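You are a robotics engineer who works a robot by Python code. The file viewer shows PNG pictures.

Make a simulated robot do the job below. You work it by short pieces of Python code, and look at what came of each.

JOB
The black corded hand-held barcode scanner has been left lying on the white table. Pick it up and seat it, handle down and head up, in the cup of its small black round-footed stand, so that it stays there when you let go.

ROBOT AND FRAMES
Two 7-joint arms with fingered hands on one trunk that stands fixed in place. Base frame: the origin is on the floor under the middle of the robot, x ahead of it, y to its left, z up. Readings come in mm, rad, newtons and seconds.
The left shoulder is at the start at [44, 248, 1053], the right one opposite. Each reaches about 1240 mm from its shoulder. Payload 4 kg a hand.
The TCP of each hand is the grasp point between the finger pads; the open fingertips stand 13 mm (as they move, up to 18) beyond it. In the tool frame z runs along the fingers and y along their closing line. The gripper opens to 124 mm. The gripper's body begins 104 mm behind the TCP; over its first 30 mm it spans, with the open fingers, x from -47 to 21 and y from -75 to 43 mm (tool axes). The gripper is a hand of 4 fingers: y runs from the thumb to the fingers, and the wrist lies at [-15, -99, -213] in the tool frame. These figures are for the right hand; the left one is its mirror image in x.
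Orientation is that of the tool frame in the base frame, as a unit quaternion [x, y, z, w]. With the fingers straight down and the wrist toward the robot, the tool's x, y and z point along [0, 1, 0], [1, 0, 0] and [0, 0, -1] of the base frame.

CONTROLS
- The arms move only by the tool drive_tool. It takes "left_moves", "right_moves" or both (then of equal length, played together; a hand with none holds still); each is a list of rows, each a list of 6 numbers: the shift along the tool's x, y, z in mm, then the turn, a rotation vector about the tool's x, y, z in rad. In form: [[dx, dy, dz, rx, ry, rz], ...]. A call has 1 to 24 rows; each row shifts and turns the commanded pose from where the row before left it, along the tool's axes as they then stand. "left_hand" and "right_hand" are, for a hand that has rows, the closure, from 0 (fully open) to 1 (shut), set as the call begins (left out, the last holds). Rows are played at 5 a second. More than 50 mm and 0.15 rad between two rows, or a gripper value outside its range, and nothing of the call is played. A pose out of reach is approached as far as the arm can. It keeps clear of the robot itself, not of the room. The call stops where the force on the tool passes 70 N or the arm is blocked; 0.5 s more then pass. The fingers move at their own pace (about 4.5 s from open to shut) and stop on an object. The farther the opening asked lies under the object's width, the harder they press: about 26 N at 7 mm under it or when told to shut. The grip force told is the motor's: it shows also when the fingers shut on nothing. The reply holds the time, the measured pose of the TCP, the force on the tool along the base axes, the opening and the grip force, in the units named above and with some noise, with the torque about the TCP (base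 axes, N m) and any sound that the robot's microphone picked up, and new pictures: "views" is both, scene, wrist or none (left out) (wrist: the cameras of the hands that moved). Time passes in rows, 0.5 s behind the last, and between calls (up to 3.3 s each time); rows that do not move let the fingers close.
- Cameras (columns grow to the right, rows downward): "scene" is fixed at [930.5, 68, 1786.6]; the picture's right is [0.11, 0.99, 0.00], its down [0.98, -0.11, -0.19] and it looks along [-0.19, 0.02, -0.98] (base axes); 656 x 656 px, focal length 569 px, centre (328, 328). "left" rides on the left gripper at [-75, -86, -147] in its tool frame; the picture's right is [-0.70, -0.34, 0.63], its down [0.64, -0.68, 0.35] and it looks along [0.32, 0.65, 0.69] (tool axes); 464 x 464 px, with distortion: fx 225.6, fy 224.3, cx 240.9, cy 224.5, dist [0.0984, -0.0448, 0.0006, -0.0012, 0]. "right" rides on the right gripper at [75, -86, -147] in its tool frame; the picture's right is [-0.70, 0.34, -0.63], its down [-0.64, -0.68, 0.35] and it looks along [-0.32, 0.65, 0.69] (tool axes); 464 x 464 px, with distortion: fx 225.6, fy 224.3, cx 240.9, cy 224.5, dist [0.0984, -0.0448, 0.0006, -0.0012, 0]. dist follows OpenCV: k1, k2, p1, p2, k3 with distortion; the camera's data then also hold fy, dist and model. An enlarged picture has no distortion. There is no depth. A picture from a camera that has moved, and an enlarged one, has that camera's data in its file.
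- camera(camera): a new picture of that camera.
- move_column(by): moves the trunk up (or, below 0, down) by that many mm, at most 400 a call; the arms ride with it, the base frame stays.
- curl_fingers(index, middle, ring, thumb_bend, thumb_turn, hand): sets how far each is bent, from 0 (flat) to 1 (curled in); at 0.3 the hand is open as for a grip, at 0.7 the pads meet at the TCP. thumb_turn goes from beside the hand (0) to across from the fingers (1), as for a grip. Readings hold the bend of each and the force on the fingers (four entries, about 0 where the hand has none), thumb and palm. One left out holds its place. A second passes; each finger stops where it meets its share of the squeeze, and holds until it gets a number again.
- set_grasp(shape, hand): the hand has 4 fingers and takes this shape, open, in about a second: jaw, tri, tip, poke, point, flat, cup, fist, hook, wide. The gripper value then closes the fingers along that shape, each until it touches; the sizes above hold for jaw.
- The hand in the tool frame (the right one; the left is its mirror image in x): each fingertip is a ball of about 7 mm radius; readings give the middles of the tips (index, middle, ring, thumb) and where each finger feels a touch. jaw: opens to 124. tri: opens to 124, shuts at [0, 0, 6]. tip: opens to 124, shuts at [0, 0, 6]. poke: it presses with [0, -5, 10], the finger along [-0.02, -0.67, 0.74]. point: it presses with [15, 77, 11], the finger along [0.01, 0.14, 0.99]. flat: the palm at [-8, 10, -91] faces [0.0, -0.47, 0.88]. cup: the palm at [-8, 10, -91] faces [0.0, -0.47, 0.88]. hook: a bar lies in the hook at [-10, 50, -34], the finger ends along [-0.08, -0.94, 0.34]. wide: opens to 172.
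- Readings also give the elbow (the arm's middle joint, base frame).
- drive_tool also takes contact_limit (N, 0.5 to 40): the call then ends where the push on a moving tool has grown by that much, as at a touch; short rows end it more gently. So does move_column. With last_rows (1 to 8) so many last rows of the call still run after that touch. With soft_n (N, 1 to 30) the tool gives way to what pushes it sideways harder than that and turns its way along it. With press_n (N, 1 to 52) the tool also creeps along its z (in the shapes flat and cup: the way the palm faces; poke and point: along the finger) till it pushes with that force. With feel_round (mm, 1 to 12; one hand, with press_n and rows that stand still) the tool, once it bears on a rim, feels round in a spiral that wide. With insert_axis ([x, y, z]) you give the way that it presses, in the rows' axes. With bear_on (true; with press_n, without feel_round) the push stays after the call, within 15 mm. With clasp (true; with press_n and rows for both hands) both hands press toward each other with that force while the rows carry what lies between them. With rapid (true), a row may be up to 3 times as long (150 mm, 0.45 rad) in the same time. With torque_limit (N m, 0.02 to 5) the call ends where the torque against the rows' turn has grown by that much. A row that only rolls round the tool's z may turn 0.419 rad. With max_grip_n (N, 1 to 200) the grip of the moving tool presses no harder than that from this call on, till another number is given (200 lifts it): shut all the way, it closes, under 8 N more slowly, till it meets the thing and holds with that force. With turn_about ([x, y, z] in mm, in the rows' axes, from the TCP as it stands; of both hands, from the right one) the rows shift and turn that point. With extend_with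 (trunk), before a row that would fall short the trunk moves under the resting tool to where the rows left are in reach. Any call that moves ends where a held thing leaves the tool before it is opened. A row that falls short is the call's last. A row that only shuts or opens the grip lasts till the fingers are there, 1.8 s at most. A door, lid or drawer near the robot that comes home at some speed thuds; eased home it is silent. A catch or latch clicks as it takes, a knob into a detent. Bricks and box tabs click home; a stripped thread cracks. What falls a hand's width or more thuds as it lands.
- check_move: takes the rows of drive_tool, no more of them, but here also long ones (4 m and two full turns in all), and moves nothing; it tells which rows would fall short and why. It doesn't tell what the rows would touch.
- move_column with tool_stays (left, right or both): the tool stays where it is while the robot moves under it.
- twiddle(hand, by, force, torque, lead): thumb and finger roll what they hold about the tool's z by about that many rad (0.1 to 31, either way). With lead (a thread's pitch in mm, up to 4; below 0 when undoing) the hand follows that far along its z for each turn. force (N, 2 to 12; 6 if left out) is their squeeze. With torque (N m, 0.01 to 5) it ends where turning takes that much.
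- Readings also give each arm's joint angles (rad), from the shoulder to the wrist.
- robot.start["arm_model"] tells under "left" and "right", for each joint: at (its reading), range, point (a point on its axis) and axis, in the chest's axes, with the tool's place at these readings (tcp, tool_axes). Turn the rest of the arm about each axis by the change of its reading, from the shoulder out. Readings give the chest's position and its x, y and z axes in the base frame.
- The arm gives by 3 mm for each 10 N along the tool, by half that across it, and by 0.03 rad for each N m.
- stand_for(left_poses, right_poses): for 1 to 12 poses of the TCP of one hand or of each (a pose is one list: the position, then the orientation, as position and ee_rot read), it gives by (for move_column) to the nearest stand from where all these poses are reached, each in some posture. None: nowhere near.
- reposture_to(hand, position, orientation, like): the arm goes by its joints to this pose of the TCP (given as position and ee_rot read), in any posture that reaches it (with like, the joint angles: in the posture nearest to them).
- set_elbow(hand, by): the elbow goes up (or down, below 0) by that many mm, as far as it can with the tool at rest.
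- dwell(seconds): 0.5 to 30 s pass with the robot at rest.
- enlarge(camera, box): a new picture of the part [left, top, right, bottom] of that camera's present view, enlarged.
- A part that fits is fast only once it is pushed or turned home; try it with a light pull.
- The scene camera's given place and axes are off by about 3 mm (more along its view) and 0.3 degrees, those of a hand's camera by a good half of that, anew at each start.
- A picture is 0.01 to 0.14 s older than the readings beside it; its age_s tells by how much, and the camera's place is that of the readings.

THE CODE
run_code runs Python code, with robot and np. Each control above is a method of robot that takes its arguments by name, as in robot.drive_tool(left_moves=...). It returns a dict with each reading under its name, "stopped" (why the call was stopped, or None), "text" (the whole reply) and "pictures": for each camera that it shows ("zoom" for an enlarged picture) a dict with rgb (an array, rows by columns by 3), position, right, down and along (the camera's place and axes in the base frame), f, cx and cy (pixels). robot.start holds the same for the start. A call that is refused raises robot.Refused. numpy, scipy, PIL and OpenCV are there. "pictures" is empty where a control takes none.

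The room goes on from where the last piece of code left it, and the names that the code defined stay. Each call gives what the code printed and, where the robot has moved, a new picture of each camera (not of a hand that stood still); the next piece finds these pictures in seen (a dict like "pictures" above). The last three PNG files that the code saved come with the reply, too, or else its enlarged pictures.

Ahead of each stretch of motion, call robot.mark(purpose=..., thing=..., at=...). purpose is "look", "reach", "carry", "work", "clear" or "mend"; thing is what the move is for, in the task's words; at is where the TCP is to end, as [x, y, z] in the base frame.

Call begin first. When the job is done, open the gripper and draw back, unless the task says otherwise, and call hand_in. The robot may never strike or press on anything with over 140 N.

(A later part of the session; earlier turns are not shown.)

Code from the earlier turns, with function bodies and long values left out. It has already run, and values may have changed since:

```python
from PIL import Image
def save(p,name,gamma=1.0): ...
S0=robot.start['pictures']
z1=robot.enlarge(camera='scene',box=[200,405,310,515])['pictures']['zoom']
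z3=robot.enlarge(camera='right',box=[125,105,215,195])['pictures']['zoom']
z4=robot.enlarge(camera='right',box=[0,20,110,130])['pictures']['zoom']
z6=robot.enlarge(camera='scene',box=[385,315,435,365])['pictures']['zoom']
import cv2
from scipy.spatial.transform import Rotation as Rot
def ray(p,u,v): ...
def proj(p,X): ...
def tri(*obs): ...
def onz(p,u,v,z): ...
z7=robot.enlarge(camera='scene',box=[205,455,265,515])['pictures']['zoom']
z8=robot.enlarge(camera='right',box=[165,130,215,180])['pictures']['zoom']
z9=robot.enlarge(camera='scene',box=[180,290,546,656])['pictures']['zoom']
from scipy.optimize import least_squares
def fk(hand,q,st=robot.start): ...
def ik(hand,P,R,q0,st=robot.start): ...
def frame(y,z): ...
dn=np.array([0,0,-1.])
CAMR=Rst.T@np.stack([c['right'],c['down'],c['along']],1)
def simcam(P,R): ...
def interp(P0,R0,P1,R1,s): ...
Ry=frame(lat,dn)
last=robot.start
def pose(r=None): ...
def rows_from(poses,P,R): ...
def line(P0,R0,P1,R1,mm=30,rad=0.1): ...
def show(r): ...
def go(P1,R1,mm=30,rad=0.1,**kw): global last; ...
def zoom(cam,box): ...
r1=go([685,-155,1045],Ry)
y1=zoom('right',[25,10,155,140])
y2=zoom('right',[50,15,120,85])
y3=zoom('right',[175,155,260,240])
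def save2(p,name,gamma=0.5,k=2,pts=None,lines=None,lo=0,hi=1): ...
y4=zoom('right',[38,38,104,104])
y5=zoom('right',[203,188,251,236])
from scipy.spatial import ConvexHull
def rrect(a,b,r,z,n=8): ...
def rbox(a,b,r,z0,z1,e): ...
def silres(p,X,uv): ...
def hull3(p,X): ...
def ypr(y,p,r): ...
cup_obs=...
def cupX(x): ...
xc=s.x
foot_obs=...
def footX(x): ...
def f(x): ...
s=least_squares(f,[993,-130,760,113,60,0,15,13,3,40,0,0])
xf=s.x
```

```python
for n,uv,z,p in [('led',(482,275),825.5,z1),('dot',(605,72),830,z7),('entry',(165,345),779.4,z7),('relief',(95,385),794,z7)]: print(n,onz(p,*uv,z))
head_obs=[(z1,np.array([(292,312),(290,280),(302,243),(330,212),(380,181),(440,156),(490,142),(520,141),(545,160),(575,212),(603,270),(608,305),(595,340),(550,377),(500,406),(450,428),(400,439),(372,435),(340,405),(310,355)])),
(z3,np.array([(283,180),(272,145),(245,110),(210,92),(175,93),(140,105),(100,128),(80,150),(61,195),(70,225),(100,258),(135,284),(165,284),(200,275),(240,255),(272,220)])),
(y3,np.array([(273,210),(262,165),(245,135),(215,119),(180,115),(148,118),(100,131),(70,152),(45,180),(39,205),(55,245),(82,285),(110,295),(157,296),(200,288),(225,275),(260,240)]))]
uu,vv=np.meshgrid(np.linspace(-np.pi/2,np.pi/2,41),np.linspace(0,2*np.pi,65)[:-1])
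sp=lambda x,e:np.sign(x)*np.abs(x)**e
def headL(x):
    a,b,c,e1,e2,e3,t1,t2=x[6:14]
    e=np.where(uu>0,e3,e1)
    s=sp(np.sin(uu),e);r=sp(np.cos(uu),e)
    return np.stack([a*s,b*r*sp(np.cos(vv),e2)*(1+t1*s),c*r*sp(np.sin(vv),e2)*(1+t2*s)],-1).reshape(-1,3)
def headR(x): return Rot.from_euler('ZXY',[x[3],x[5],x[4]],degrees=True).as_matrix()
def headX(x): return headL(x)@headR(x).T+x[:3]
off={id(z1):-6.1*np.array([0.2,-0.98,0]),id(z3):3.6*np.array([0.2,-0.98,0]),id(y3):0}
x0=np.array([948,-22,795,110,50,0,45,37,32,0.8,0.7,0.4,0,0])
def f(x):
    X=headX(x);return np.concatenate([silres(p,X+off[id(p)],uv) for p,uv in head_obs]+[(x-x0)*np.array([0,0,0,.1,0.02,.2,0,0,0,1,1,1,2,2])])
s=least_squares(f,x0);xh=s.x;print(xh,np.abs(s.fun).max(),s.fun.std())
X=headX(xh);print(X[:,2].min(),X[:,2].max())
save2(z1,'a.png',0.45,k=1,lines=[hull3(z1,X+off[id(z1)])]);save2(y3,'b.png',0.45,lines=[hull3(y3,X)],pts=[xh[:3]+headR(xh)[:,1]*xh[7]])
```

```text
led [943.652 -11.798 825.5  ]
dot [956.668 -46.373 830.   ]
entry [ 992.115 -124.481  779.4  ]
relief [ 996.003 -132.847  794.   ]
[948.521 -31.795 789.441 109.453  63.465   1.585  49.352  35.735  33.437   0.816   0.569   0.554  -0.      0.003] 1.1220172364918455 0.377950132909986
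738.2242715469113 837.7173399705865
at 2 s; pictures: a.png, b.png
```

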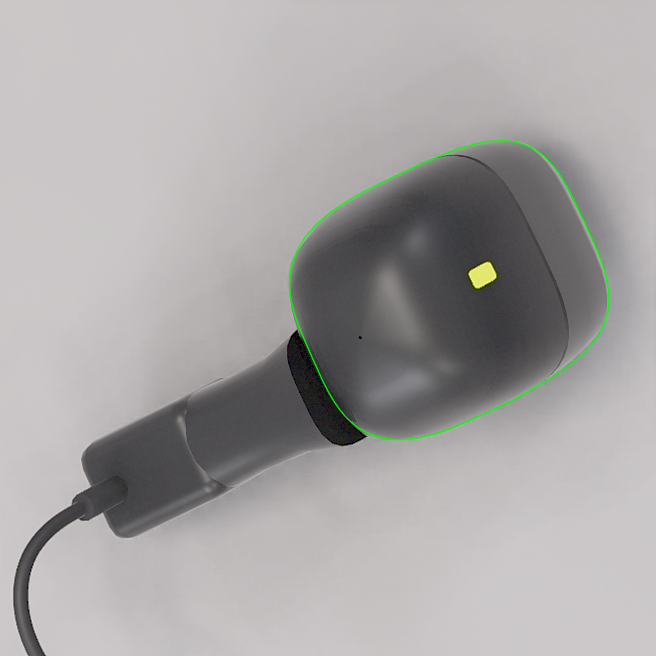

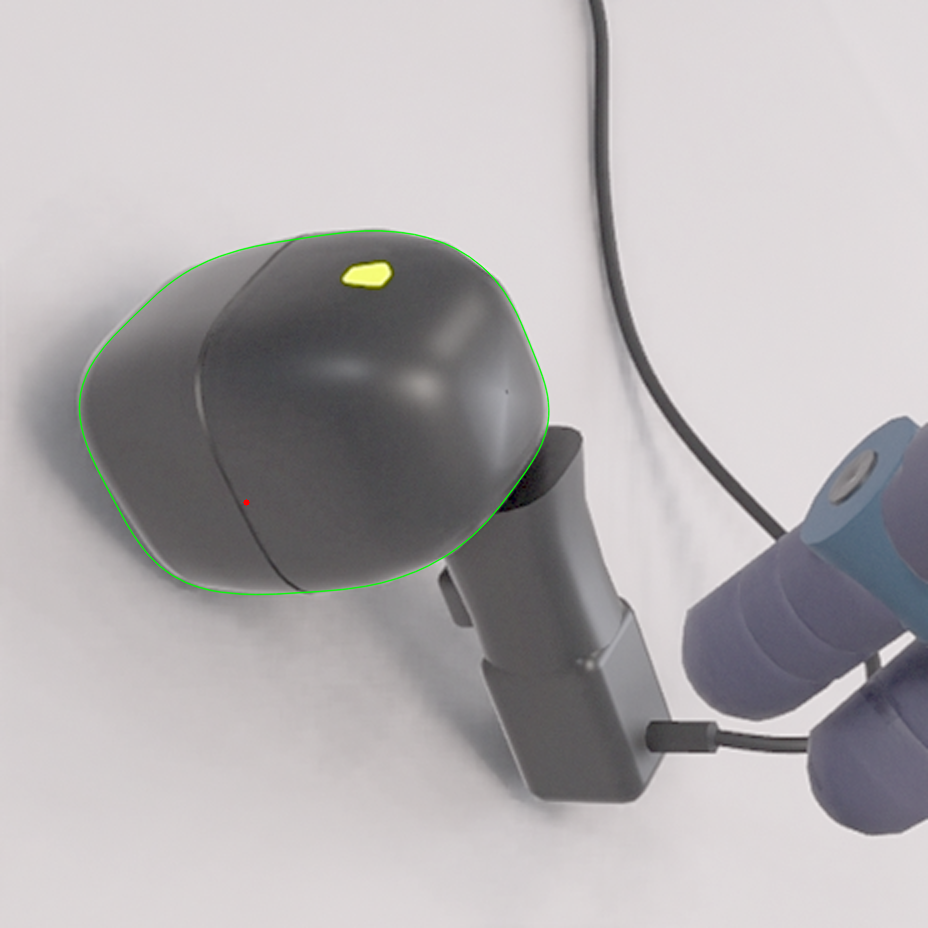

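```python
yw=np.radians(20);lat=np.array([np.cos(yw),np.sin(yw),0]);h=np.array([-np.sin(yw),np.cos(yw),0])
ims=[]
Rf=ypr(*xf[3:6])
for t in (0,15,30):
    a=np.radians(t);R1=frame(lat,dn*np.cos(a)-h*np.sin(a));G=xh[:3]-R1@np.array([-5,0,5])
    cm=simcam(G,R1);cm['rgb']=seen['right']['rgb']
    cupin=rrect(22,21,8,-20)@Rf.T+xf[:3]
    save2(cm,'t.png',0.6,k=1,lines=[hull3(cm,headX(xh)),hull3(cm,footX(xf)),np.vstack([cupin,cupin[:1]])],pts=[G+R1@np.array([0,-43,9])])
    ims.append(np.array(Image.open('t.png')));print(t,G)
Image.fromarray(np.hstack(ims)).save('t.png')
```

```text
0 [946.81  -27.096 794.441]
15 [946.426 -26.04  792.977]
30 [946.185 -25.377 791.271]
at 2 s; pictures: t.png
```

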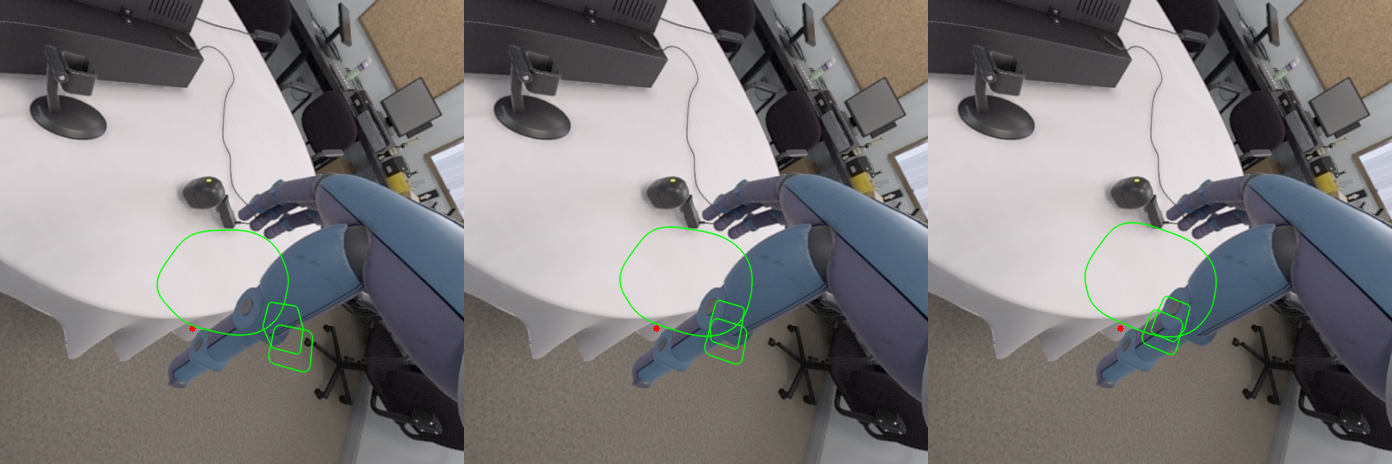

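```python
a=np.radians(10);Rg=frame(lat,dn*np.cos(a)-h*np.sin(a));G=xh[:3]-Rg@np.array([-5,0,5])
Rs=ypr(180-7.9,0,0)
Rfin=Rs@Rf.T@Rg
def tcp_for(F): return np.array(F)+Rs@Rf.T@(G-xf[:3])
for z in (885,815):
    P=tcp_for([796.5,220.5,z]);print(P,ik('right',P,Rfin,np.array([1.5,-0.1,-0.6,0.8,1.6,-1.8,-0.2])))
P,R=pose()
print(robot.check_move(right_moves=rows_from([(G-90*Rg[:,2],Rg),(G,Rg),(G+[0,0,60],Rg),(tcp_for([796.5,220.5,890]),Rfin),(tcp_for([796.5,220.5,812]),Rfin),(tcp_for([796.5,220.5,815])-80*Rfin[:,2],Rfin)],P,R))['text'])
robot.mark(purpose='reach',thing='barcode scanner',at=G.round().tolist())
r2=go(G-90*Rg[:,2],Rg)
w1=zoom('right',[105,215,275,385]);save2(w1,'a.png',0.5,lines=[hull3(w1,headX(xh)),hull3(w1,footX(xf))])
```

```text
[ 765.318  215.114 1001.497] (array([ 1.447, -0.155, -0.569,  0.86 ,  1.673, -1.806, -0.083]), np.float64(0.00024051179041169953))
[765.318 215.114 931.497] (array([ 1.368, -0.142, -0.597,  0.876,  1.645, -1.778, -0.144]), np.float64(0.0002638281282477759))
every row is in reach
right fingertips at the last pose, as now bent (base frame): [[827.0, 274.0, 987.0], [838.0, 272.0, 974.0], [853.0, 271.0, 964.0], [812.0, 137.0, 979.0]]
stopped: None
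clock: 5.2
right_position: [939.5, -9.8, 880.8]
right_ee_rot: [0.571, 0.816, -0.051, 0.069]
right_ft_force: [0.7, -0.6, -0.2]
right_moment: [0.0, -0.01, -0.01]
right_grip_width: 123.8
right_gripper_force: 0.1
right_shape: jaw
right_bend: [0.3, 0.3, 0.3, 0.3, 0.98]
right_finger forces: [0.1, 0.0, 0.0, 0.0, 0.0, 0.0]
right_fingertips: [[7.7, 68.5, 4.0], [-8.8, 68.4, 4.7], [-25.9, 69.6, 0.5], [0.7, -69.1, 1.2]]
right_joint angles: [1.555, 0.333, -1.176, 1.372, 0.84, -1.395, 0.534]
right_elbow: [539.5, -387.5, 974.4]
right joints allow a turn about the tool's z of: [2.443, -2.094]
trunk travel left (down, up): [-217.0, 261.0]
chest position: [11.3, 1.1, 1056.5]
chest axes: [[0.9853, -0.0005, -0.171], [0.0001, 1.0, -0.0022], [0.171, 0.0021, 0.9853]]
at 5 s; pictures: scene, right, a.png
```

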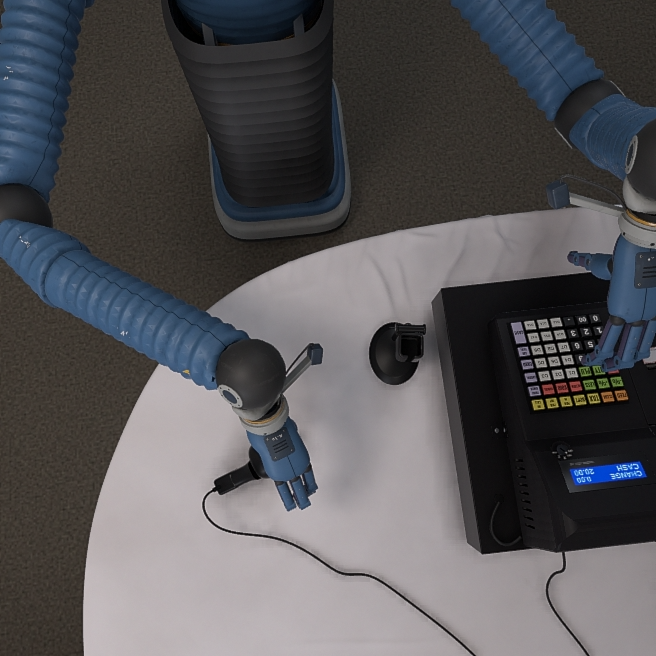

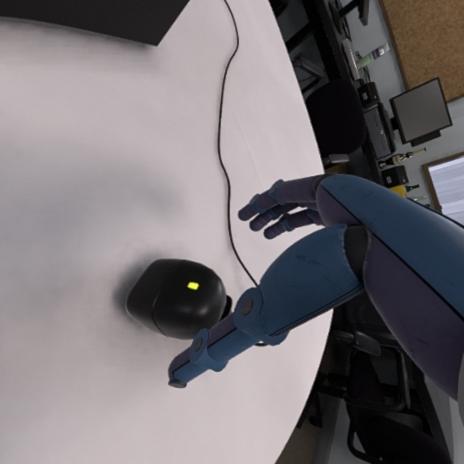

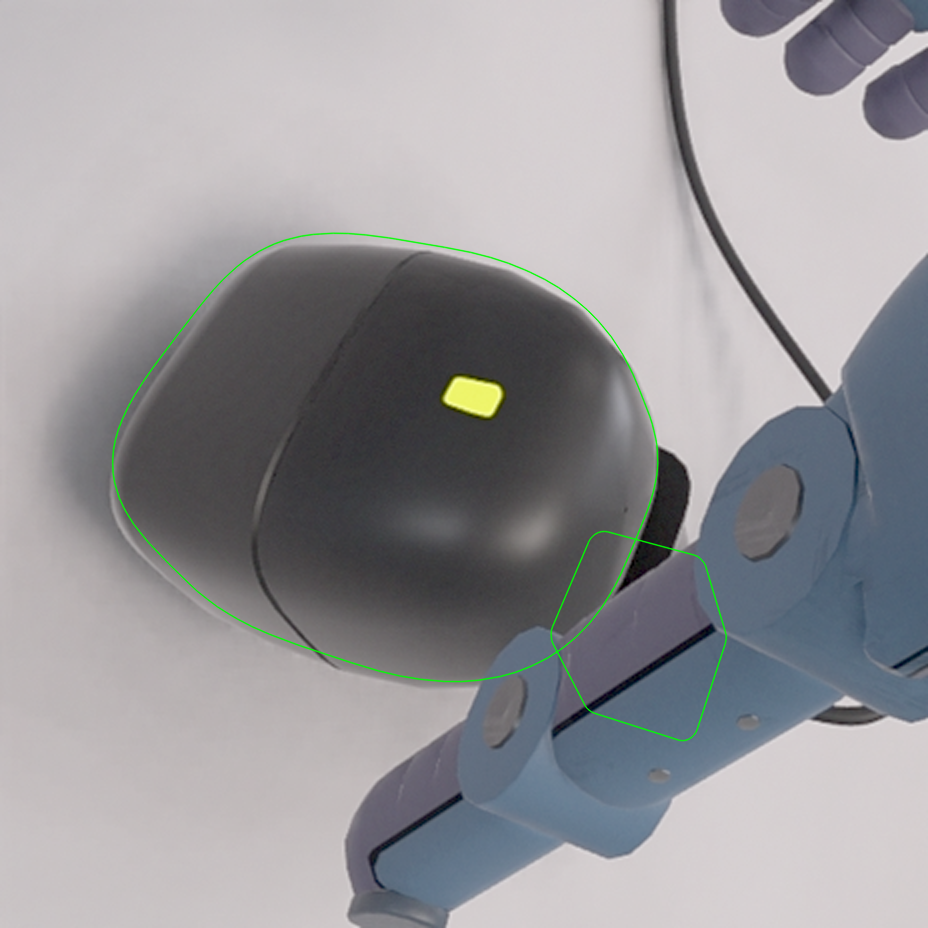

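```python
print('led',tri((w1,473/2,397/2),(y3,184,137)),tri((w1,473/2,397/2),(y3,184,137),(z1,482,275)))
print('dot',tri((w1,626/2,510/2),(y5,180,31)),tri((w1,626/2,510/2),(y5,180,31),(z7,605,72)))
head_obs.append((w1,np.array([(658,450),(640,385),(600,325),(520,272),(430,251),(350,244),(280,246),(240,268),(170,352),(120,435),(110,490),(130,540),(220,615),(335,668),(420,686),(470,685),(590,620),(635,545)])/2));off[id(w1)]=0
def f(x):
    X=headX(x);return np.concatenate([silres(p,X+off[id(p)],uv)*(2 if p is w1 else 1) for p,uv in head_obs]+[(x-x0)*np.array([0,0,0,.1,0.02,.2,0,0,0,1,1,1,2,2])])
s=least_squares(f,xh);xh=s.x;print(xh,np.abs(s.fun).max(),s.fun.std())
X=headX(xh);print(X[:,2].min(),X[:,2].max(),X[np.argmax(X@lat)],X[np.argmin(X@lat)])
```

```text
led (array([941.585, -17.191, 829.798]), [0.1, 0.1]) (array([943.112, -15.318, 828.165]), [2.5, 1.3, 3.8])
dot (array([955.031, -51.819, 834.073]), [0.3, 0.3]) (array([955.925, -49.855, 833.302]), [2.4, 1.7, 3.9])
[948.294 -33.21  792.529 109.835  64.5     1.71   47.247  36.45   33.836   0.911   0.646   0.329  -0.036  -0.042] 2.2836018814353602 0.6590586101734457
740.5645543066986 838.5758521708767 [981.058 -16.267 798.886] [916.349 -51.974 790.365]
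at 5 s; pictures: none, as the robot has not moved
```

```python
G=np.array([947.5,-33,793.5])-Rg@np.array([-5,0,6])
robot.mark(purpose='reach',thing='barcode scanner',at=G.round().tolist())
r3=go(G,Rg,mm=18,right_hand=0.18,views='wrist')
w2=zoom('right',[145,205,325,385]);save2(w2,'a.png',0.5,lines=[hull3(w2,headX(xh)),hull3(w2,footX(xf))])
```

```text
stopped: None
clock: 6.9
right_position: [946.7, -25.3, 797.9]
right_ee_rot: [0.571, 0.816, -0.05, 0.07]
right_ft_force: [-0.4, -0.2, 0.2]
right_moment: [-0.01, -0.01, 0.01]
right_grip_width: 97.1
right_gripper_force: 0.0
right_shape: jaw
right_bend: [0.37, 0.37, 0.37, 0.37, 0.99]
right_finger forces: [0.0, 0.0, 0.1, 0.1, 0.0, 0.0]
right_fingertips: [[7.9, 58.1, 5.0], [-8.0, 57.8, 4.3], [-24.6, 58.4, 0.3], [-0.4, -59.2, 3.5]]
right_joint angles: [1.466, 0.36, -1.21, 1.363, 0.785, -1.299, 0.539]
right_elbow: [529.9, -400.3, 933.9]
right joints allow a turn about the tool's z of: [2.443, -2.094]
trunk travel left (down, up): [-217.0, 261.0]
chest position: [11.9, 2.8, 1057.9]
chest axes: [[0.9856, -0.0004, -0.1689], [0.0, 1.0, -0.002], [0.1689, 0.002, 0.9856]]
at 7 s; pictures: scene, right, a.png
```

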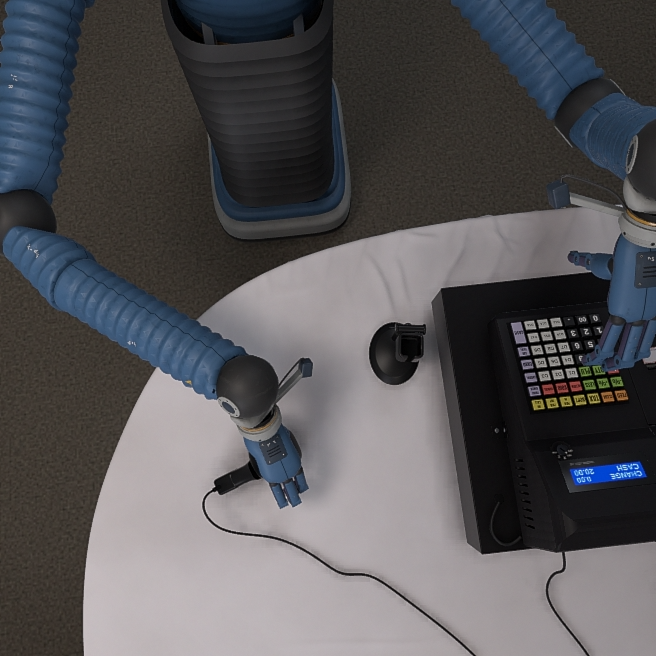

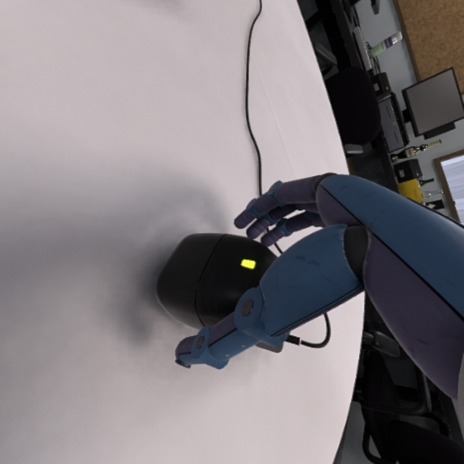

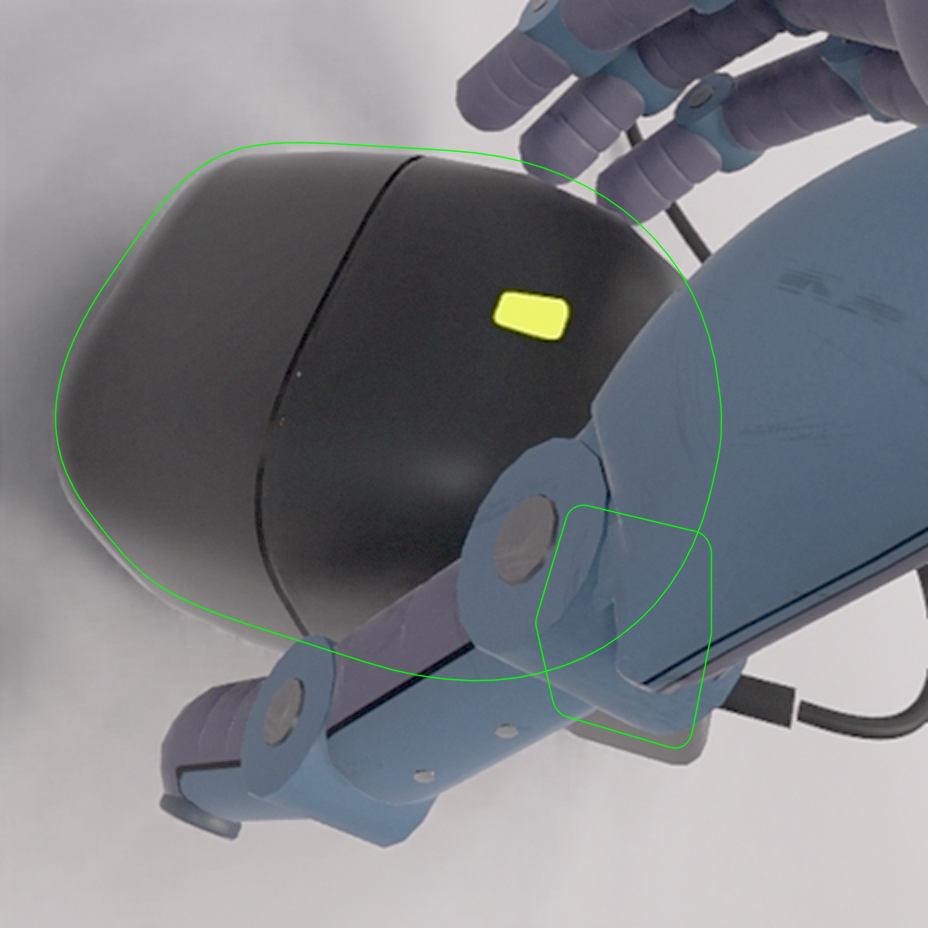

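```python
last=r4=robot.drive_tool(right_moves=[[0]*6]*4,right_hand=1.0,views='wrist');show(last)
w3=zoom('right',[145,205,325,385]);save2(w3,'a.png',0.5,lines=[hull3(w3,headX(xh)),hull3(w3,footX(xf))])
s3=zoom('scene',[200,405,320,525]);save2(s3,'b.png',0.5,k=1,lines=[hull3(s3,footX(xf)+off[id(z1)])])
```

```text
stopped: None
clock: 9.4
right_position: [946.6, -25.2, 798.4]
right_ee_rot: [0.571, 0.816, -0.05, 0.07]
right_ft_force: [-0.4, 0.3, 0.4]
right_mean force: [0.1, 0.15, 0.3]
right_moment: [-0.04, -0.06, 0.01]
right_grip_width: 78.6
right_gripper_force: 25.9
right_shape: jaw
right_bend: [0.48, 0.47, 0.5, 0.42, 0.99]
right_finger forces: [15.8, 6.6, 4.8, 0.0, 25.8, 0.1]
right_fingertips: [[7.8, 41.2, 5.5], [-8.6, 42.4, 5.7], [-25.6, 38.6, -0.2], [-0.1, -46.1, 6.5]]
right_touch: [[7.3, 37.0, 4.5], [-9.5, 38.1, 5.7], [-24.4, 35.0, 0.6], [4.5, -28.9, -17.4]]
right_joint angles: [1.466, 0.358, -1.21, 1.363, 0.785, -1.299, 0.539]
right_elbow: [529.9, -400.3, 933.9]
right joints allow a turn about the tool's z of: [2.443, -2.094]
trunk travel left (down, up): [-217.0, 261.0]
chest position: [11.7, 2.8, 1057.9]
chest axes: [[0.9856, -0.0003, -0.1688], [0.0, 1.0, -0.002], [0.1688, 0.002, 0.9856]]
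at 9 s; pictures: scene, right, a.png, b.png
```

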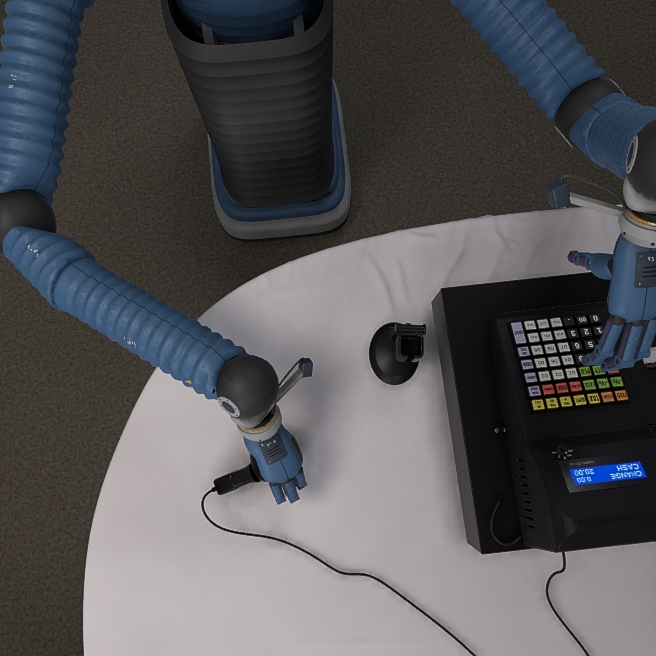

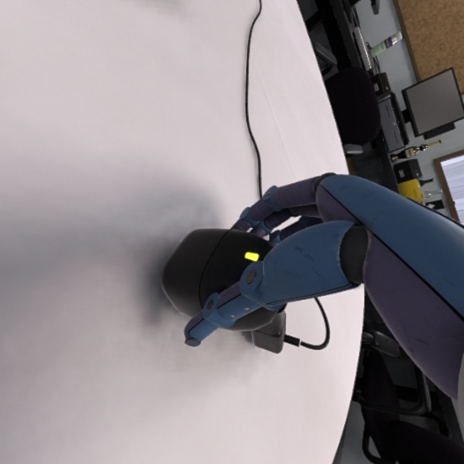

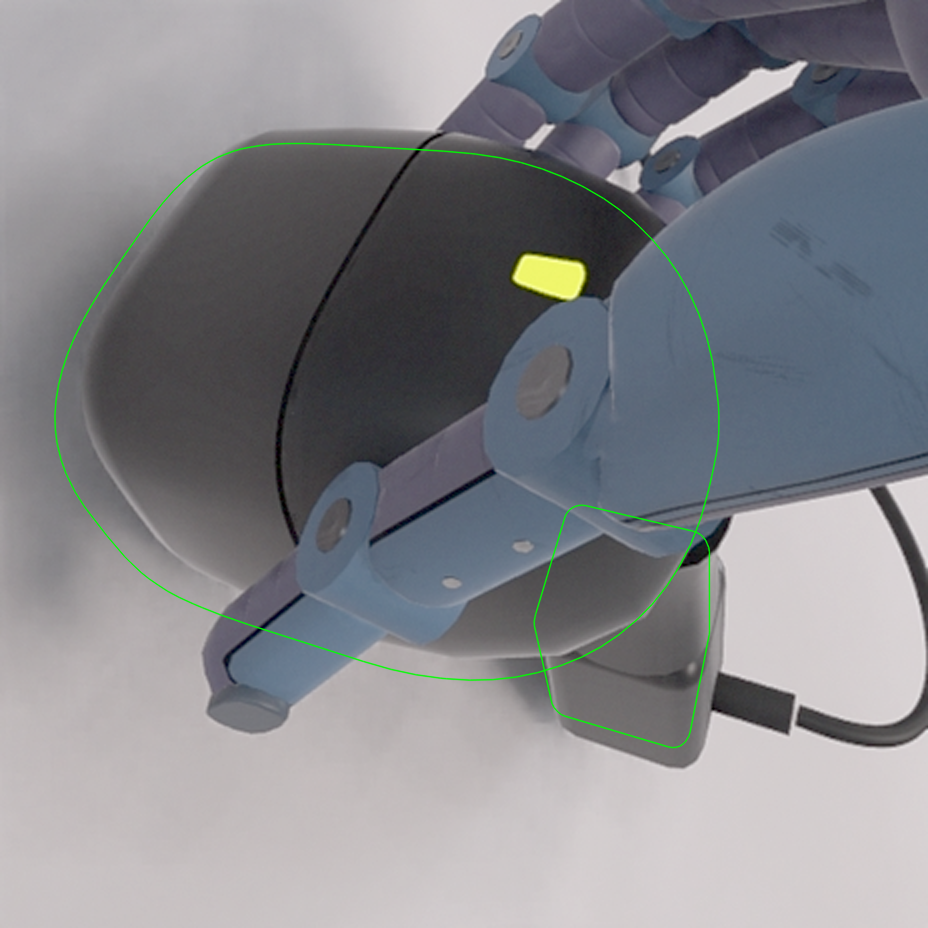

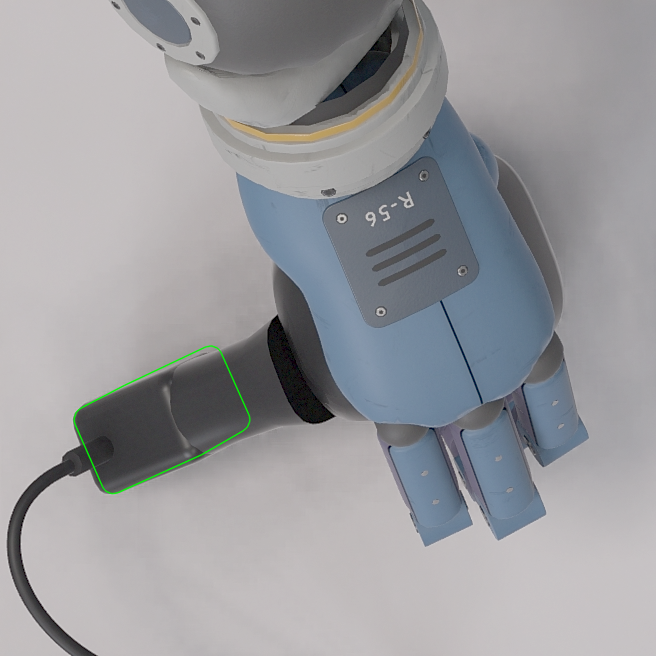

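```python
robot.mark(purpose='carry',thing='barcode scanner',at=[765,215,932])
P,R=pose()
_,R1=interp(P,R,P,Rfin,0.12)
r5=go(P+[-8,8,65],R1,mm=14,views='wrist')
w4=zoom('right',[145,205,325,385]);save2(w4,'a.png',0.5)
s4=zoom('scene',[195,405,315,525]);save2(s4,'b.png',0.5,k=1)
```

```text
stopped: None
clock: 10.9
right_position: [938.9, -19.1, 862.0]
right_ee_rot: [0.523, 0.851, -0.039, 0.01]
right_ft_force: [-0.7, 0.1, -1.5]
right_moment: [0.03, 0.03, 0.01]
right_grip_width: 78.7
right_gripper_force: 25.1
right_shape: jaw
right_bend: [0.48, 0.47, 0.5, 0.42, 1.0]
right_finger forces: [16.3, 6.1, 4.8, 0.1, 28.6, 0.0]
right_fingertips: [[7.8, 41.2, 5.5], [-8.6, 42.4, 5.7], [-26.6, 38.4, -0.4], [-0.9, -45.1, 7.7]]
right_touch: [[7.8, 37.9, 5.7], [-8.6, 37.6, 5.3], [-24.1, 34.5, 0.2], [0.9, -29.3, -18.2]]
right_joint angles: [1.508, 0.353, -1.117, 1.328, 0.981, -1.339, 0.38]
right_elbow: [532.2, -393.8, 954.7]
right joints allow a turn about the tool's z of: [2.443, -1.92]
trunk travel left (down, up): [-217.0, 261.0]
chest position: [12.1, 2.8, 1057.9]
chest axes: [[0.9856, -0.0003, -0.1692], [0.0, 1.0, -0.0019], [0.1692, 0.0019, 0.9856]]
at 11 s; pictures: scene, right, a.png, b.png
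```

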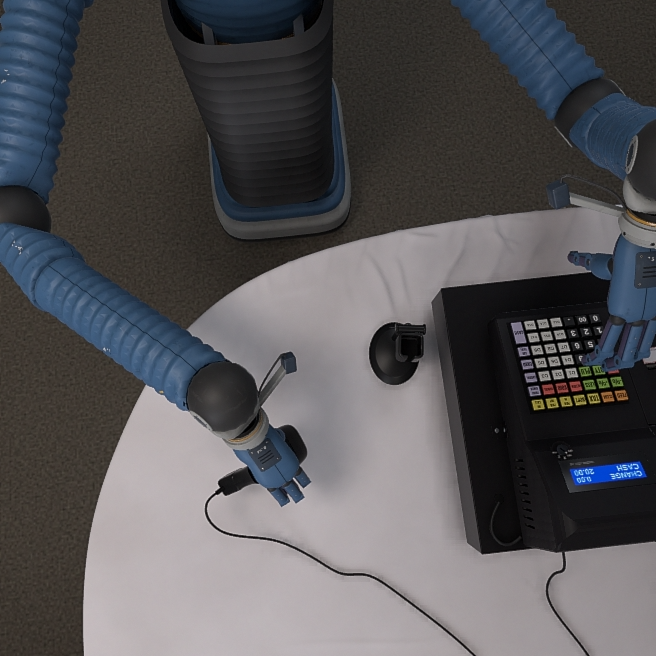

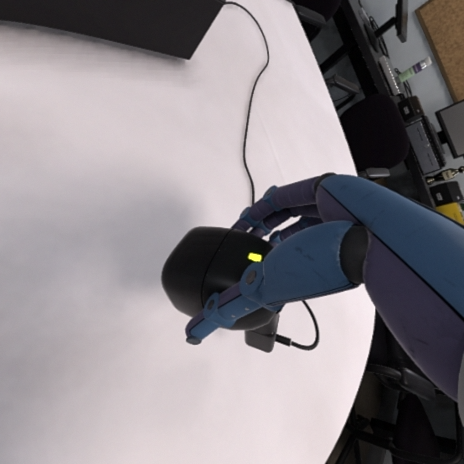

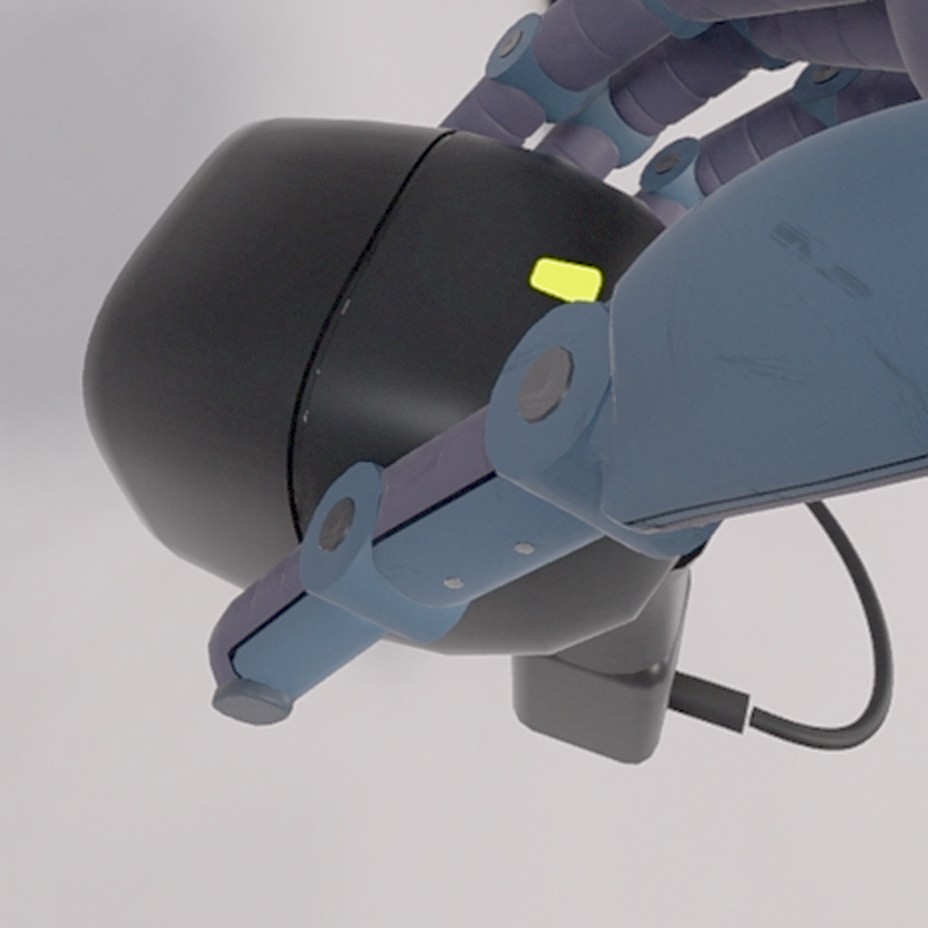

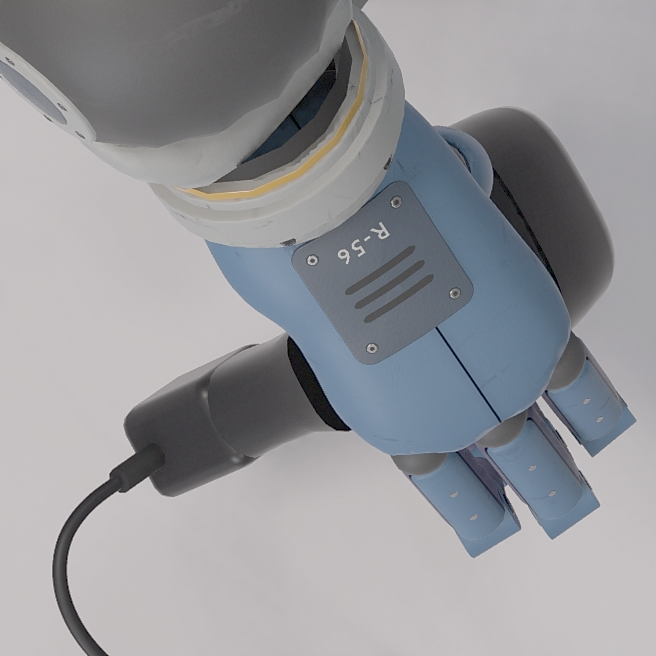

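```python
w5=zoom('right',[235,300,300,365]);save2(w5,'a.png',0.5)
s5=zoom('scene',[208,456,263,511]);save2(s5,'b.png',0.45,k=1)
w6=zoom('right',[165,25,225,85]);save2(w6,'c.png',0.5,k=1)
for r,p in ((robot.start,z8),(r1,y5),(r2,w1),(r3,w2),(r4,w3),(r5,w4),(r5,w5),(r5,w6)):
    P,R=pose(r);print(R.T@(p['position']-P),Rot.from_matrix(R.T@np.stack([p['right'],p['down'],p['along']],1)@CAMR.T).as_rotvec(degrees=True))
```

```text
[  73.4    -86.314 -146.356] [ 0. -0.  0.]
[  75.516  -86.758 -146.468] [ 0.002  0.091 -0.042]
[  75.387  -85.824 -146.771] [ 0.053 -0.012 -0.091]
[  73.924  -87.939 -147.209] [ 0.146  0.053 -0.043]
[  74.05   -87.999 -147.231] [ 0.147  0.02  -0.047]
[  74.129  -85.985 -146.753] [ 0.018 -0.045 -0.108]
[  74.129  -85.985 -146.753] [ 0.018 -0.045 -0.108]
[  74.129  -85.985 -146.753] [ 0.018 -0.045 -0.108]
at 11 s; pictures: a.png, b.png, c.png
```

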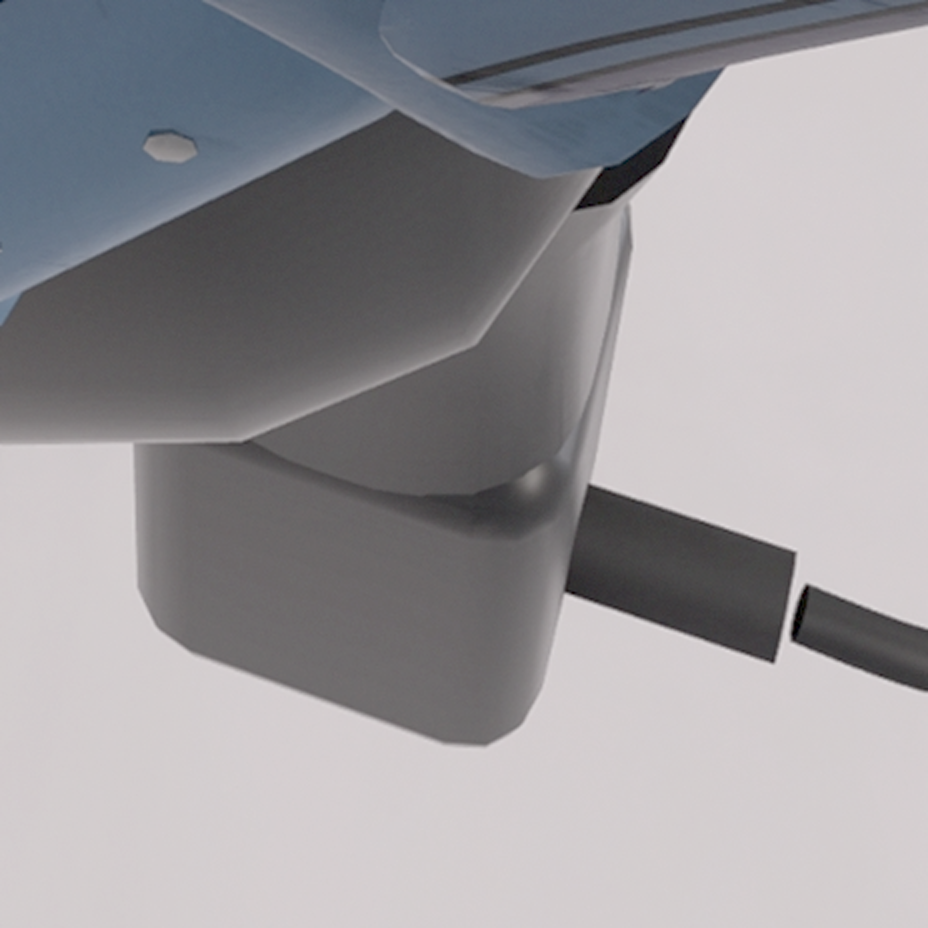

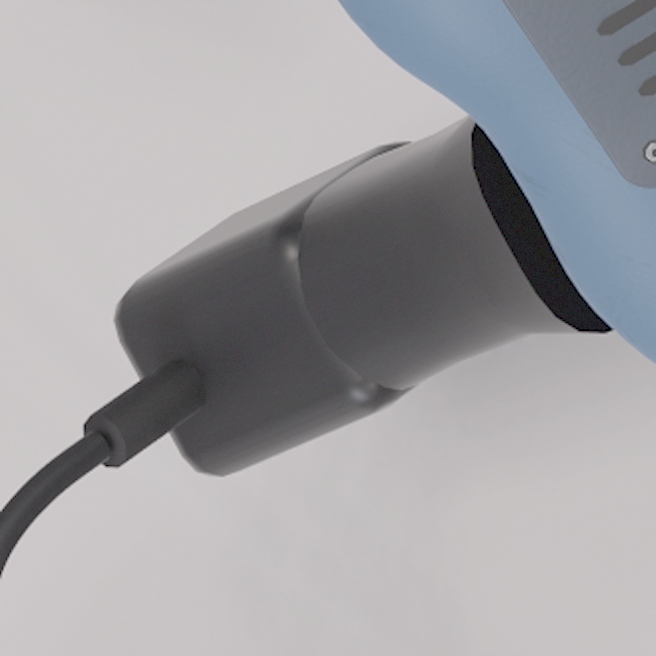

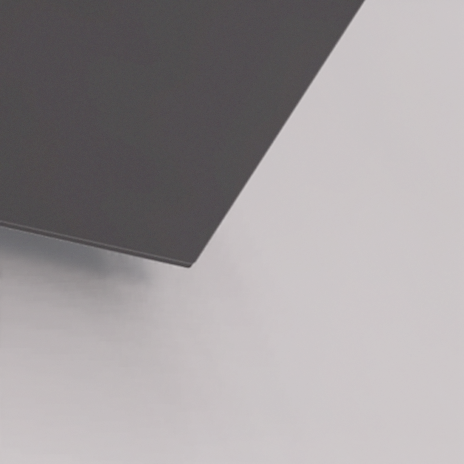

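```python
A2=lambda L:np.array(L,float)/2
A1=lambda L:np.array(L,float)
# observations: (picture, shot id or 'scene', scanner state, kind, pixels)
OBS=[(z7,'s',0,'foot',foot_obs[0][1]),(z8,0,0,'foot',foot_obs[1][1]),(y5,1,0,'foot',foot_obs[2][1]),
(z1,'s',0,'led',A1([482,275])),(z3,0,0,'led',A1([178,116])),(y3,1,0,'led',A1([184,137])),(w1,2,0,'led',A2([473,397])),(w2,3,0,'led',A2([532,315])),
(z7,'s',0,'dot',A1([605,72])),(z8,0,0,'dot',A1([103,57])),(y5,1,0,'dot',A2([360,62])),(w1,2,0,'dot',A2([626,510])),
(z7,'s',0,'rel',A1([96,385])),(z8,0,0,'rel',A1([354,304])),(y5,1,0,'rel',A2([724,670])),(w2,3,0,'rel',A2([794,708])),
(w2,3,0,'foot',A2([(580,735),(630,751),(680,765),(698,755),(706,720)])),
(w4,4,1,'led',A2([567,281])),(w5,4,1,'rel',A2([786,607])),(s5,'s',1,'rel',A1([103,443])),
(w5,4,1,'foot',A2([(135,450),(137,580),(157,627),(195,655),(320,699),(445,744),(488,745),(523,723),(543,682),(562,600),(590,475),(612,360),(632,245)])),
(s5,'s',1,'foot',A1([(114,320),(124,295),(180,252),(240,210),(310,177),(380,145),(132,367),(185,455),(200,472),(222,476),(290,447),(370,413),(410,388)])),
(z6,'s',None,'cup',cup_obs[0][1]),(y4,1,None,'cup',cup_obs[1][1]),
(z6,'s',None,'screw',A1([138,186])),(y4,1,None,'screw',A2([339,564])),
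(z9,'s',None,'drawer',A1([514,453])),(z4,0,None,'drawer',A1([399,20])),(w6,4,None,'drawer',A1([193,265]))]
def adj(p,e):
    A=np.stack([p['right'],p['down'],p['along']],1);d=dict(p)
    d['position']=p['position']+A@e[:3];A=A@Rot.from_rotvec(np.radians(e[3:])).as_matrix()
    d.update(right=A[:,0],down=A[:,1],along=A[:,2]);return d
V=dict(es=np.zeros(6),eh=np.zeros(6),dims=np.array([15,14.3,3.8,43.6]),cup=xc.copy(),screw=np.array([765,200,846.]),drawer=np.array([1131,282,760.]),
 led=Rf.T@(np.array([943,-16,828.])-xf[:3]),dot=Rf.T@(np.array([956,-51,833.])-xf[:3]),rel=np.array([-32,0,12.]))
V['p0']=xf[:6].copy();V['p1']=np.array([990,-120,810,118,48,0.])
for i in range(5):V['n%d'%i]=np.zeros(6)
def camv(V,p,sh): return adj(p,V['es'] if sh=='s' else V['eh']+V['n%d'%sh])
def footL(V): d=V['dims'];return rbox(d[0],d[1],d[2],0,d[3],d[2])
def toW(V,st,X): x=V['p%d'%st];return X@ypr(*x[3:]).T+x[:3]
EXTRA=[]
def resid(V,verbose=False):
    out=[];FL=footL(V);CX=cupX(V['cup'])
    for p,sh,st,kind,uv in OBS:
        c=camv(V,p,sh)
        if kind=='foot': r=silres(c,toW(V,st,FL),uv)
        elif kind=='cup': r=silres(c,CX,uv)
        else:
            X=V[kind] if st is None else toW(V,st,V[kind])
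            r=(proj(c,X)[0]-uv)*((X-c['position'])@c['along'])/c['f']
        if verbose: print(sh,st,kind,np.sqrt(np.mean(r**2)).round(2),end='; ')
        out.append(r/{'drawer':1.0,'led':0.5,'cup':0.5}.get(kind,0.3))
    out+=[V['es']/[3,3,5,.3,.3,.3],V['eh']/[1.7,1.7,2.5,.17,.17,.17],[V['rel'][1]/0.3,V['cup'][5]/0.3,V['cup'][4]/3]]
    out+=[v/[.7,.7,.7,.1,.1,.1] for k,v in V.items() if k[0]=='n']
    out+=[g(V) for g in EXTRA]
    return np.concatenate(out)
def solve(V):
    ks=list(V);ix=np.cumsum([0]+[len(V[k]) for k in ks]);un=lambda x:{k:x[ix[i]:ix[i+1]] for i,k in enumerate(ks)}
    s=least_squares(lambda x:resid(un(x)),np.concatenate([V[k] for k in ks]),max_nfev=14)
    return un(s.x),un(np.sqrt(np.diag(np.linalg.pinv(s.jac.T@s.jac))))
import time;t0=time.time()
V,SD=solve(V);resid(V,True);print(time.time()-t0)
for k in V: print(k,V[k],SD[k].round(1))
P,R=pose(r5);Fp=R.T@(V['p1'][:3]-P);FR=R.T@ypr(*V['p1'][3:]);print(Fp,FR)
print('table',toW(V,0,footL(V))[:,2].min())
```

```text
s 0 foot 0.14; 0 0 foot 0.15; 1 0 foot 0.11; s 0 led 0.1; 0 0 led 0.08; 1 0 led 0.05; 2 0 led 0.11; 3 0 led 0.18; s 0 dot 0.07; 0 0 dot 0.05; 1 0 dot 0.05; 2 0 dot 0.08; s 0 rel 0.15; 0 0 rel 0.21; 1 0 rel 0.12; 3 0 rel 0.14; 3 0 foot 0.19; 4 1 led 0.08; 4 1 rel 0.2; s 1 rel 0.11; 4 1 foot 0.1; s 1 foot 0.15; s None cup 0.26; 1 None cup 0.26; s None screw 0.1; 1 None screw 0.08; s None drawer 0.12; 0 None drawer 0.33; 4 None drawer 0.29; 3.3042922019958496
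es [-1.216 -1.002 -3.878  0.141 -0.244  0.145] [2.4 2.5 2.6 0.2 0.2 0.2]
eh [-1.16   0.395 -1.514 -0.004 -0.102 -0.052] [1.5 1.5 2.  0.1 0.1 0.1]
dims [15.724 14.642  5.639 45.129] [0.1 0.1 0.3 0.7]
cup [792.702 216.322 859.021  -8.201  -0.158   0.01   21.989  21.068   8.715  43.997] [1.9 1.9 2.4 0.7 0.6 0.3 0.2 0.3 0.7 0.6]
screw [761.037 195.63  849.258] [1.9 1.9 2.4]
drawer [1128.923  279.744  761.419] [2.6 2.3 2.7]
led [  7.666   8.386 141.455] [0.9 1.  0.6]
dot [-15.052   8.127 111.731] [0.7 0.8 0.5]
rel [-32.113  -0.064  11.735] [0.2 0.2 0.4]
p0 [ 988.788 -133.653  763.132  114.215   59.569    4.727] [2.1 1.9 2.1 0.9 0.5 1. ]
p1 [ 986.362 -116.323  805.899  121.954   48.185   10.954] [2.1 1.9 2.4 0.7 0.4 0.7]
n0 [-0.403 -0.348 -0.141  0.061 -0.059  0.001] [0.6 0.6 0.6 0.1 0.1 0.1]
n1 [ 0.273  0.377  0.197 -0.065  0.052 -0.004] [0.6 0.6 0.6 0.1 0.1 0.1]
n2 [-0.173  0.238 -0.084 -0.024 -0.015  0.007] [0.5 0.5 0.7 0.1 0.1 0.1]
n3 [-0.094 -0.476  0.187  0.029 -0.019 -0.   ] [0.6 0.5 0.7 0.1 0.1 0.1]
n4 [ 0.202  0.276 -0.278 -0.003  0.006 -0.021] [0.6 0.6 0.6 0.1 0.1 0.1]
[-104.749    1.745   62.265] [[ 0.706  0.048  0.706]
 [-0.019 -0.996  0.086]
 [ 0.708 -0.074 -0.703]]
table 751.3251497158694
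at 11 s; pictures: none, as the robot has not moved
```

```python
CAMP=np.array([74.6,-86.4,-146.8])
cup=V['cup'];Rs=ypr(180+cup[3],0,0)
def tool_for(F,Rsc): R=Rsc@FR.T;return np.array(F,float)-R@Fp,R
F0=V['p1'][:3].copy();Rsc0=ypr(*V['p1'][3:]);F1=cup[:3]+[0,0,32]
def arc(s):
    F=F0+(F1-F0)*s;F[2]=F0[2]+(F1[2]-F0[2])*(1-(1-s)**2.5)+8*np.sin(np.pi*s)
    return tool_for(F,interp(F0,Rsc0,F1,Rs,min(1,s/0.8))[1])
q=np.array(r5['right_joint angles'])
for s in np.linspace(0.1,1,10):
    P,R=arc(s);q,e=ik('right',P,R,q,r5);cm=simcam(P,R)
    print(round(s,1),P.round(),q.round(2),round(e,1),cm['position'].round(),proj(cm,cup[:3]).round())
P,R=pose()
print(robot.check_move(right_moves=rows_from([arc(s) for s in np.linspace(0.05,1,20)]+[tool_for(cup[:3]-[0,0,45],Rs)],P,R))['text'])
```

```text
0.1 [914.   4. 895.] [ 1.51  0.33 -1.06  1.31  1.13 -1.37  0.29] 0.0 [ 816.   19. 1052.] [[-60.  59.]]
0.2 [891.  25. 925.] [ 1.52  0.31 -1.    1.29  1.26 -1.41  0.21] 0.0 [ 805.   17. 1090.] [[ 35. 125.]]
0.3 [871.  45. 950.] [ 1.52  0.28 -0.95  1.26  1.39 -1.46  0.13] 0.0 [ 800.   16. 1120.] [[101. 170.]]
0.4 [853.  65. 972.] [ 1.52  0.23 -0.9   1.21  1.5  -1.51  0.06] 0.0 [ 799.   15. 1143.] [[145. 202.]]
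0.5 [836.  84. 988.] [ 1.52  0.19 -0.85  1.14  1.61 -1.56 -0.01] 0.0 [ 803.   16. 1158.] [[176. 227.]]
0.6 [ 822.  103. 1000.] [ 1.51  0.13 -0.81  1.07  1.71 -1.62 -0.08] 0.0 [ 811.   19. 1166.] [[201. 250.]]
0.7 [ 810.  123. 1008.] [ 1.51  0.07 -0.77  0.98  1.79 -1.68 -0.14] 0.0 [ 822.   26. 1166.] [[221. 273.]]
0.8 [ 800.  143. 1012.] [ 1.51  0.01 -0.74  0.88  1.87 -1.75 -0.21] 0.0 [ 835.   36. 1160.] [[238. 297.]]
0.9 [ 781.  176. 1011.] [ 1.5  -0.02 -0.75  0.93  1.86 -1.71 -0.17] 0.0 [ 816.   70. 1159.] [[248. 321.]]
1.0 [ 761.  209. 1009.] [ 1.48 -0.04 -0.76  0.97  1.85 -1.67 -0.13] 0.0 [ 796.  103. 1157.] [[259. 350.]]
every row is in reach
right fingertips at the last pose, as now bent (base frame): [[757.0, 250.0, 939.0], [769.0, 250.0, 927.0], [784.0, 244.0, 918.0], [748.0, 165.0, 923.0]]
at 11 s; pictures: scene
```

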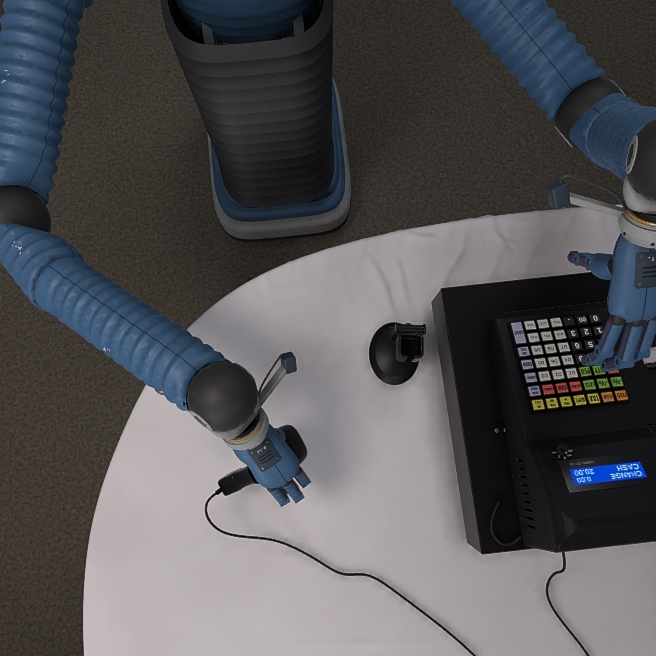

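```python
robot.mark(purpose='carry',thing='barcode scanner',at=tool_for(cup[:3]-[0,0,40],Rs)[0].round().tolist())
P,R=pose()
last=r6=robot.drive_tool(right_moves=rows_from([arc(s) for s in np.linspace(0.05,0.4,8)],P,R));show(last)
def inhand(r=None):
    P,R=pose(r);return P+R@Fp,R@FR
def footW(r=None):
    F,Rw=inhand(r);return footL(V)@Rw.T+F
v1=zoom('right',[110,170,180,240]);c=adj(v1,V['eh']);save2(c,'a.png',0.45,hi=0.8,lines=[hull3(c,cupX(cup))])
v2=zoom('right',[235,300,300,365]);c=adj(v2,V['eh']);save2(c,'b.png',0.5,lines=[hull3(c,footW())])
u,v=proj(S0['scene'],inhand()[0]+[0,0,50])[0]
s6=zoom('scene',[u-55,v-55,u+55,v+55]);c=adj(s6,V['es']);save2(c,'c.png',0.5,k=1,lines=[hull3(c,footW())])
v3=zoom('right',[145,205,325,385])
```

```text
stopped: None
clock: 13.1
right_position: [852.8, 62.7, 971.4]
right_ee_rot: [0.303, 0.933, 0.019, -0.194]
right_ft_force: [0.1, -0.7, -1.5]
right_moment: [-0.01, 0.03, -0.01]
right_grip_width: 79.2
right_gripper_force: 25.7
right_shape: jaw
right_bend: [0.47, 0.47, 0.5, 0.42, 0.99]
right_finger forces: [18.3, 6.7, 5.2, 0.0, 30.9, 0.1]
right_fingertips: [[8.1, 42.3, 5.1], [-8.5, 43.0, 5.3], [-26.3, 38.5, 0.6], [-0.4, -47.1, 5.9]]
right_touch: [[7.2, 37.8, 5.6], [-9.2, 37.7, 6.3], [-24.1, 34.7, 0.5], [2.2, -27.4, -18.2]]
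right_joint angles: [1.527, 0.248, -0.902, 1.227, 1.518, -1.504, 0.065]
right_elbow: [546.0, -345.9, 968.1]
right joints allow a turn about the tool's z of: [2.618, -1.396]
trunk travel left (down, up): [-217.0, 261.0]
chest position: [12.2, 2.6, 1057.5]
chest axes: [[0.9855, -0.0005, -0.1698], [0.0001, 1.0, -0.0024], [0.1698, 0.0023, 0.9855]]
at 13 s; pictures: scene, right, a.png, b.png, c.png
```

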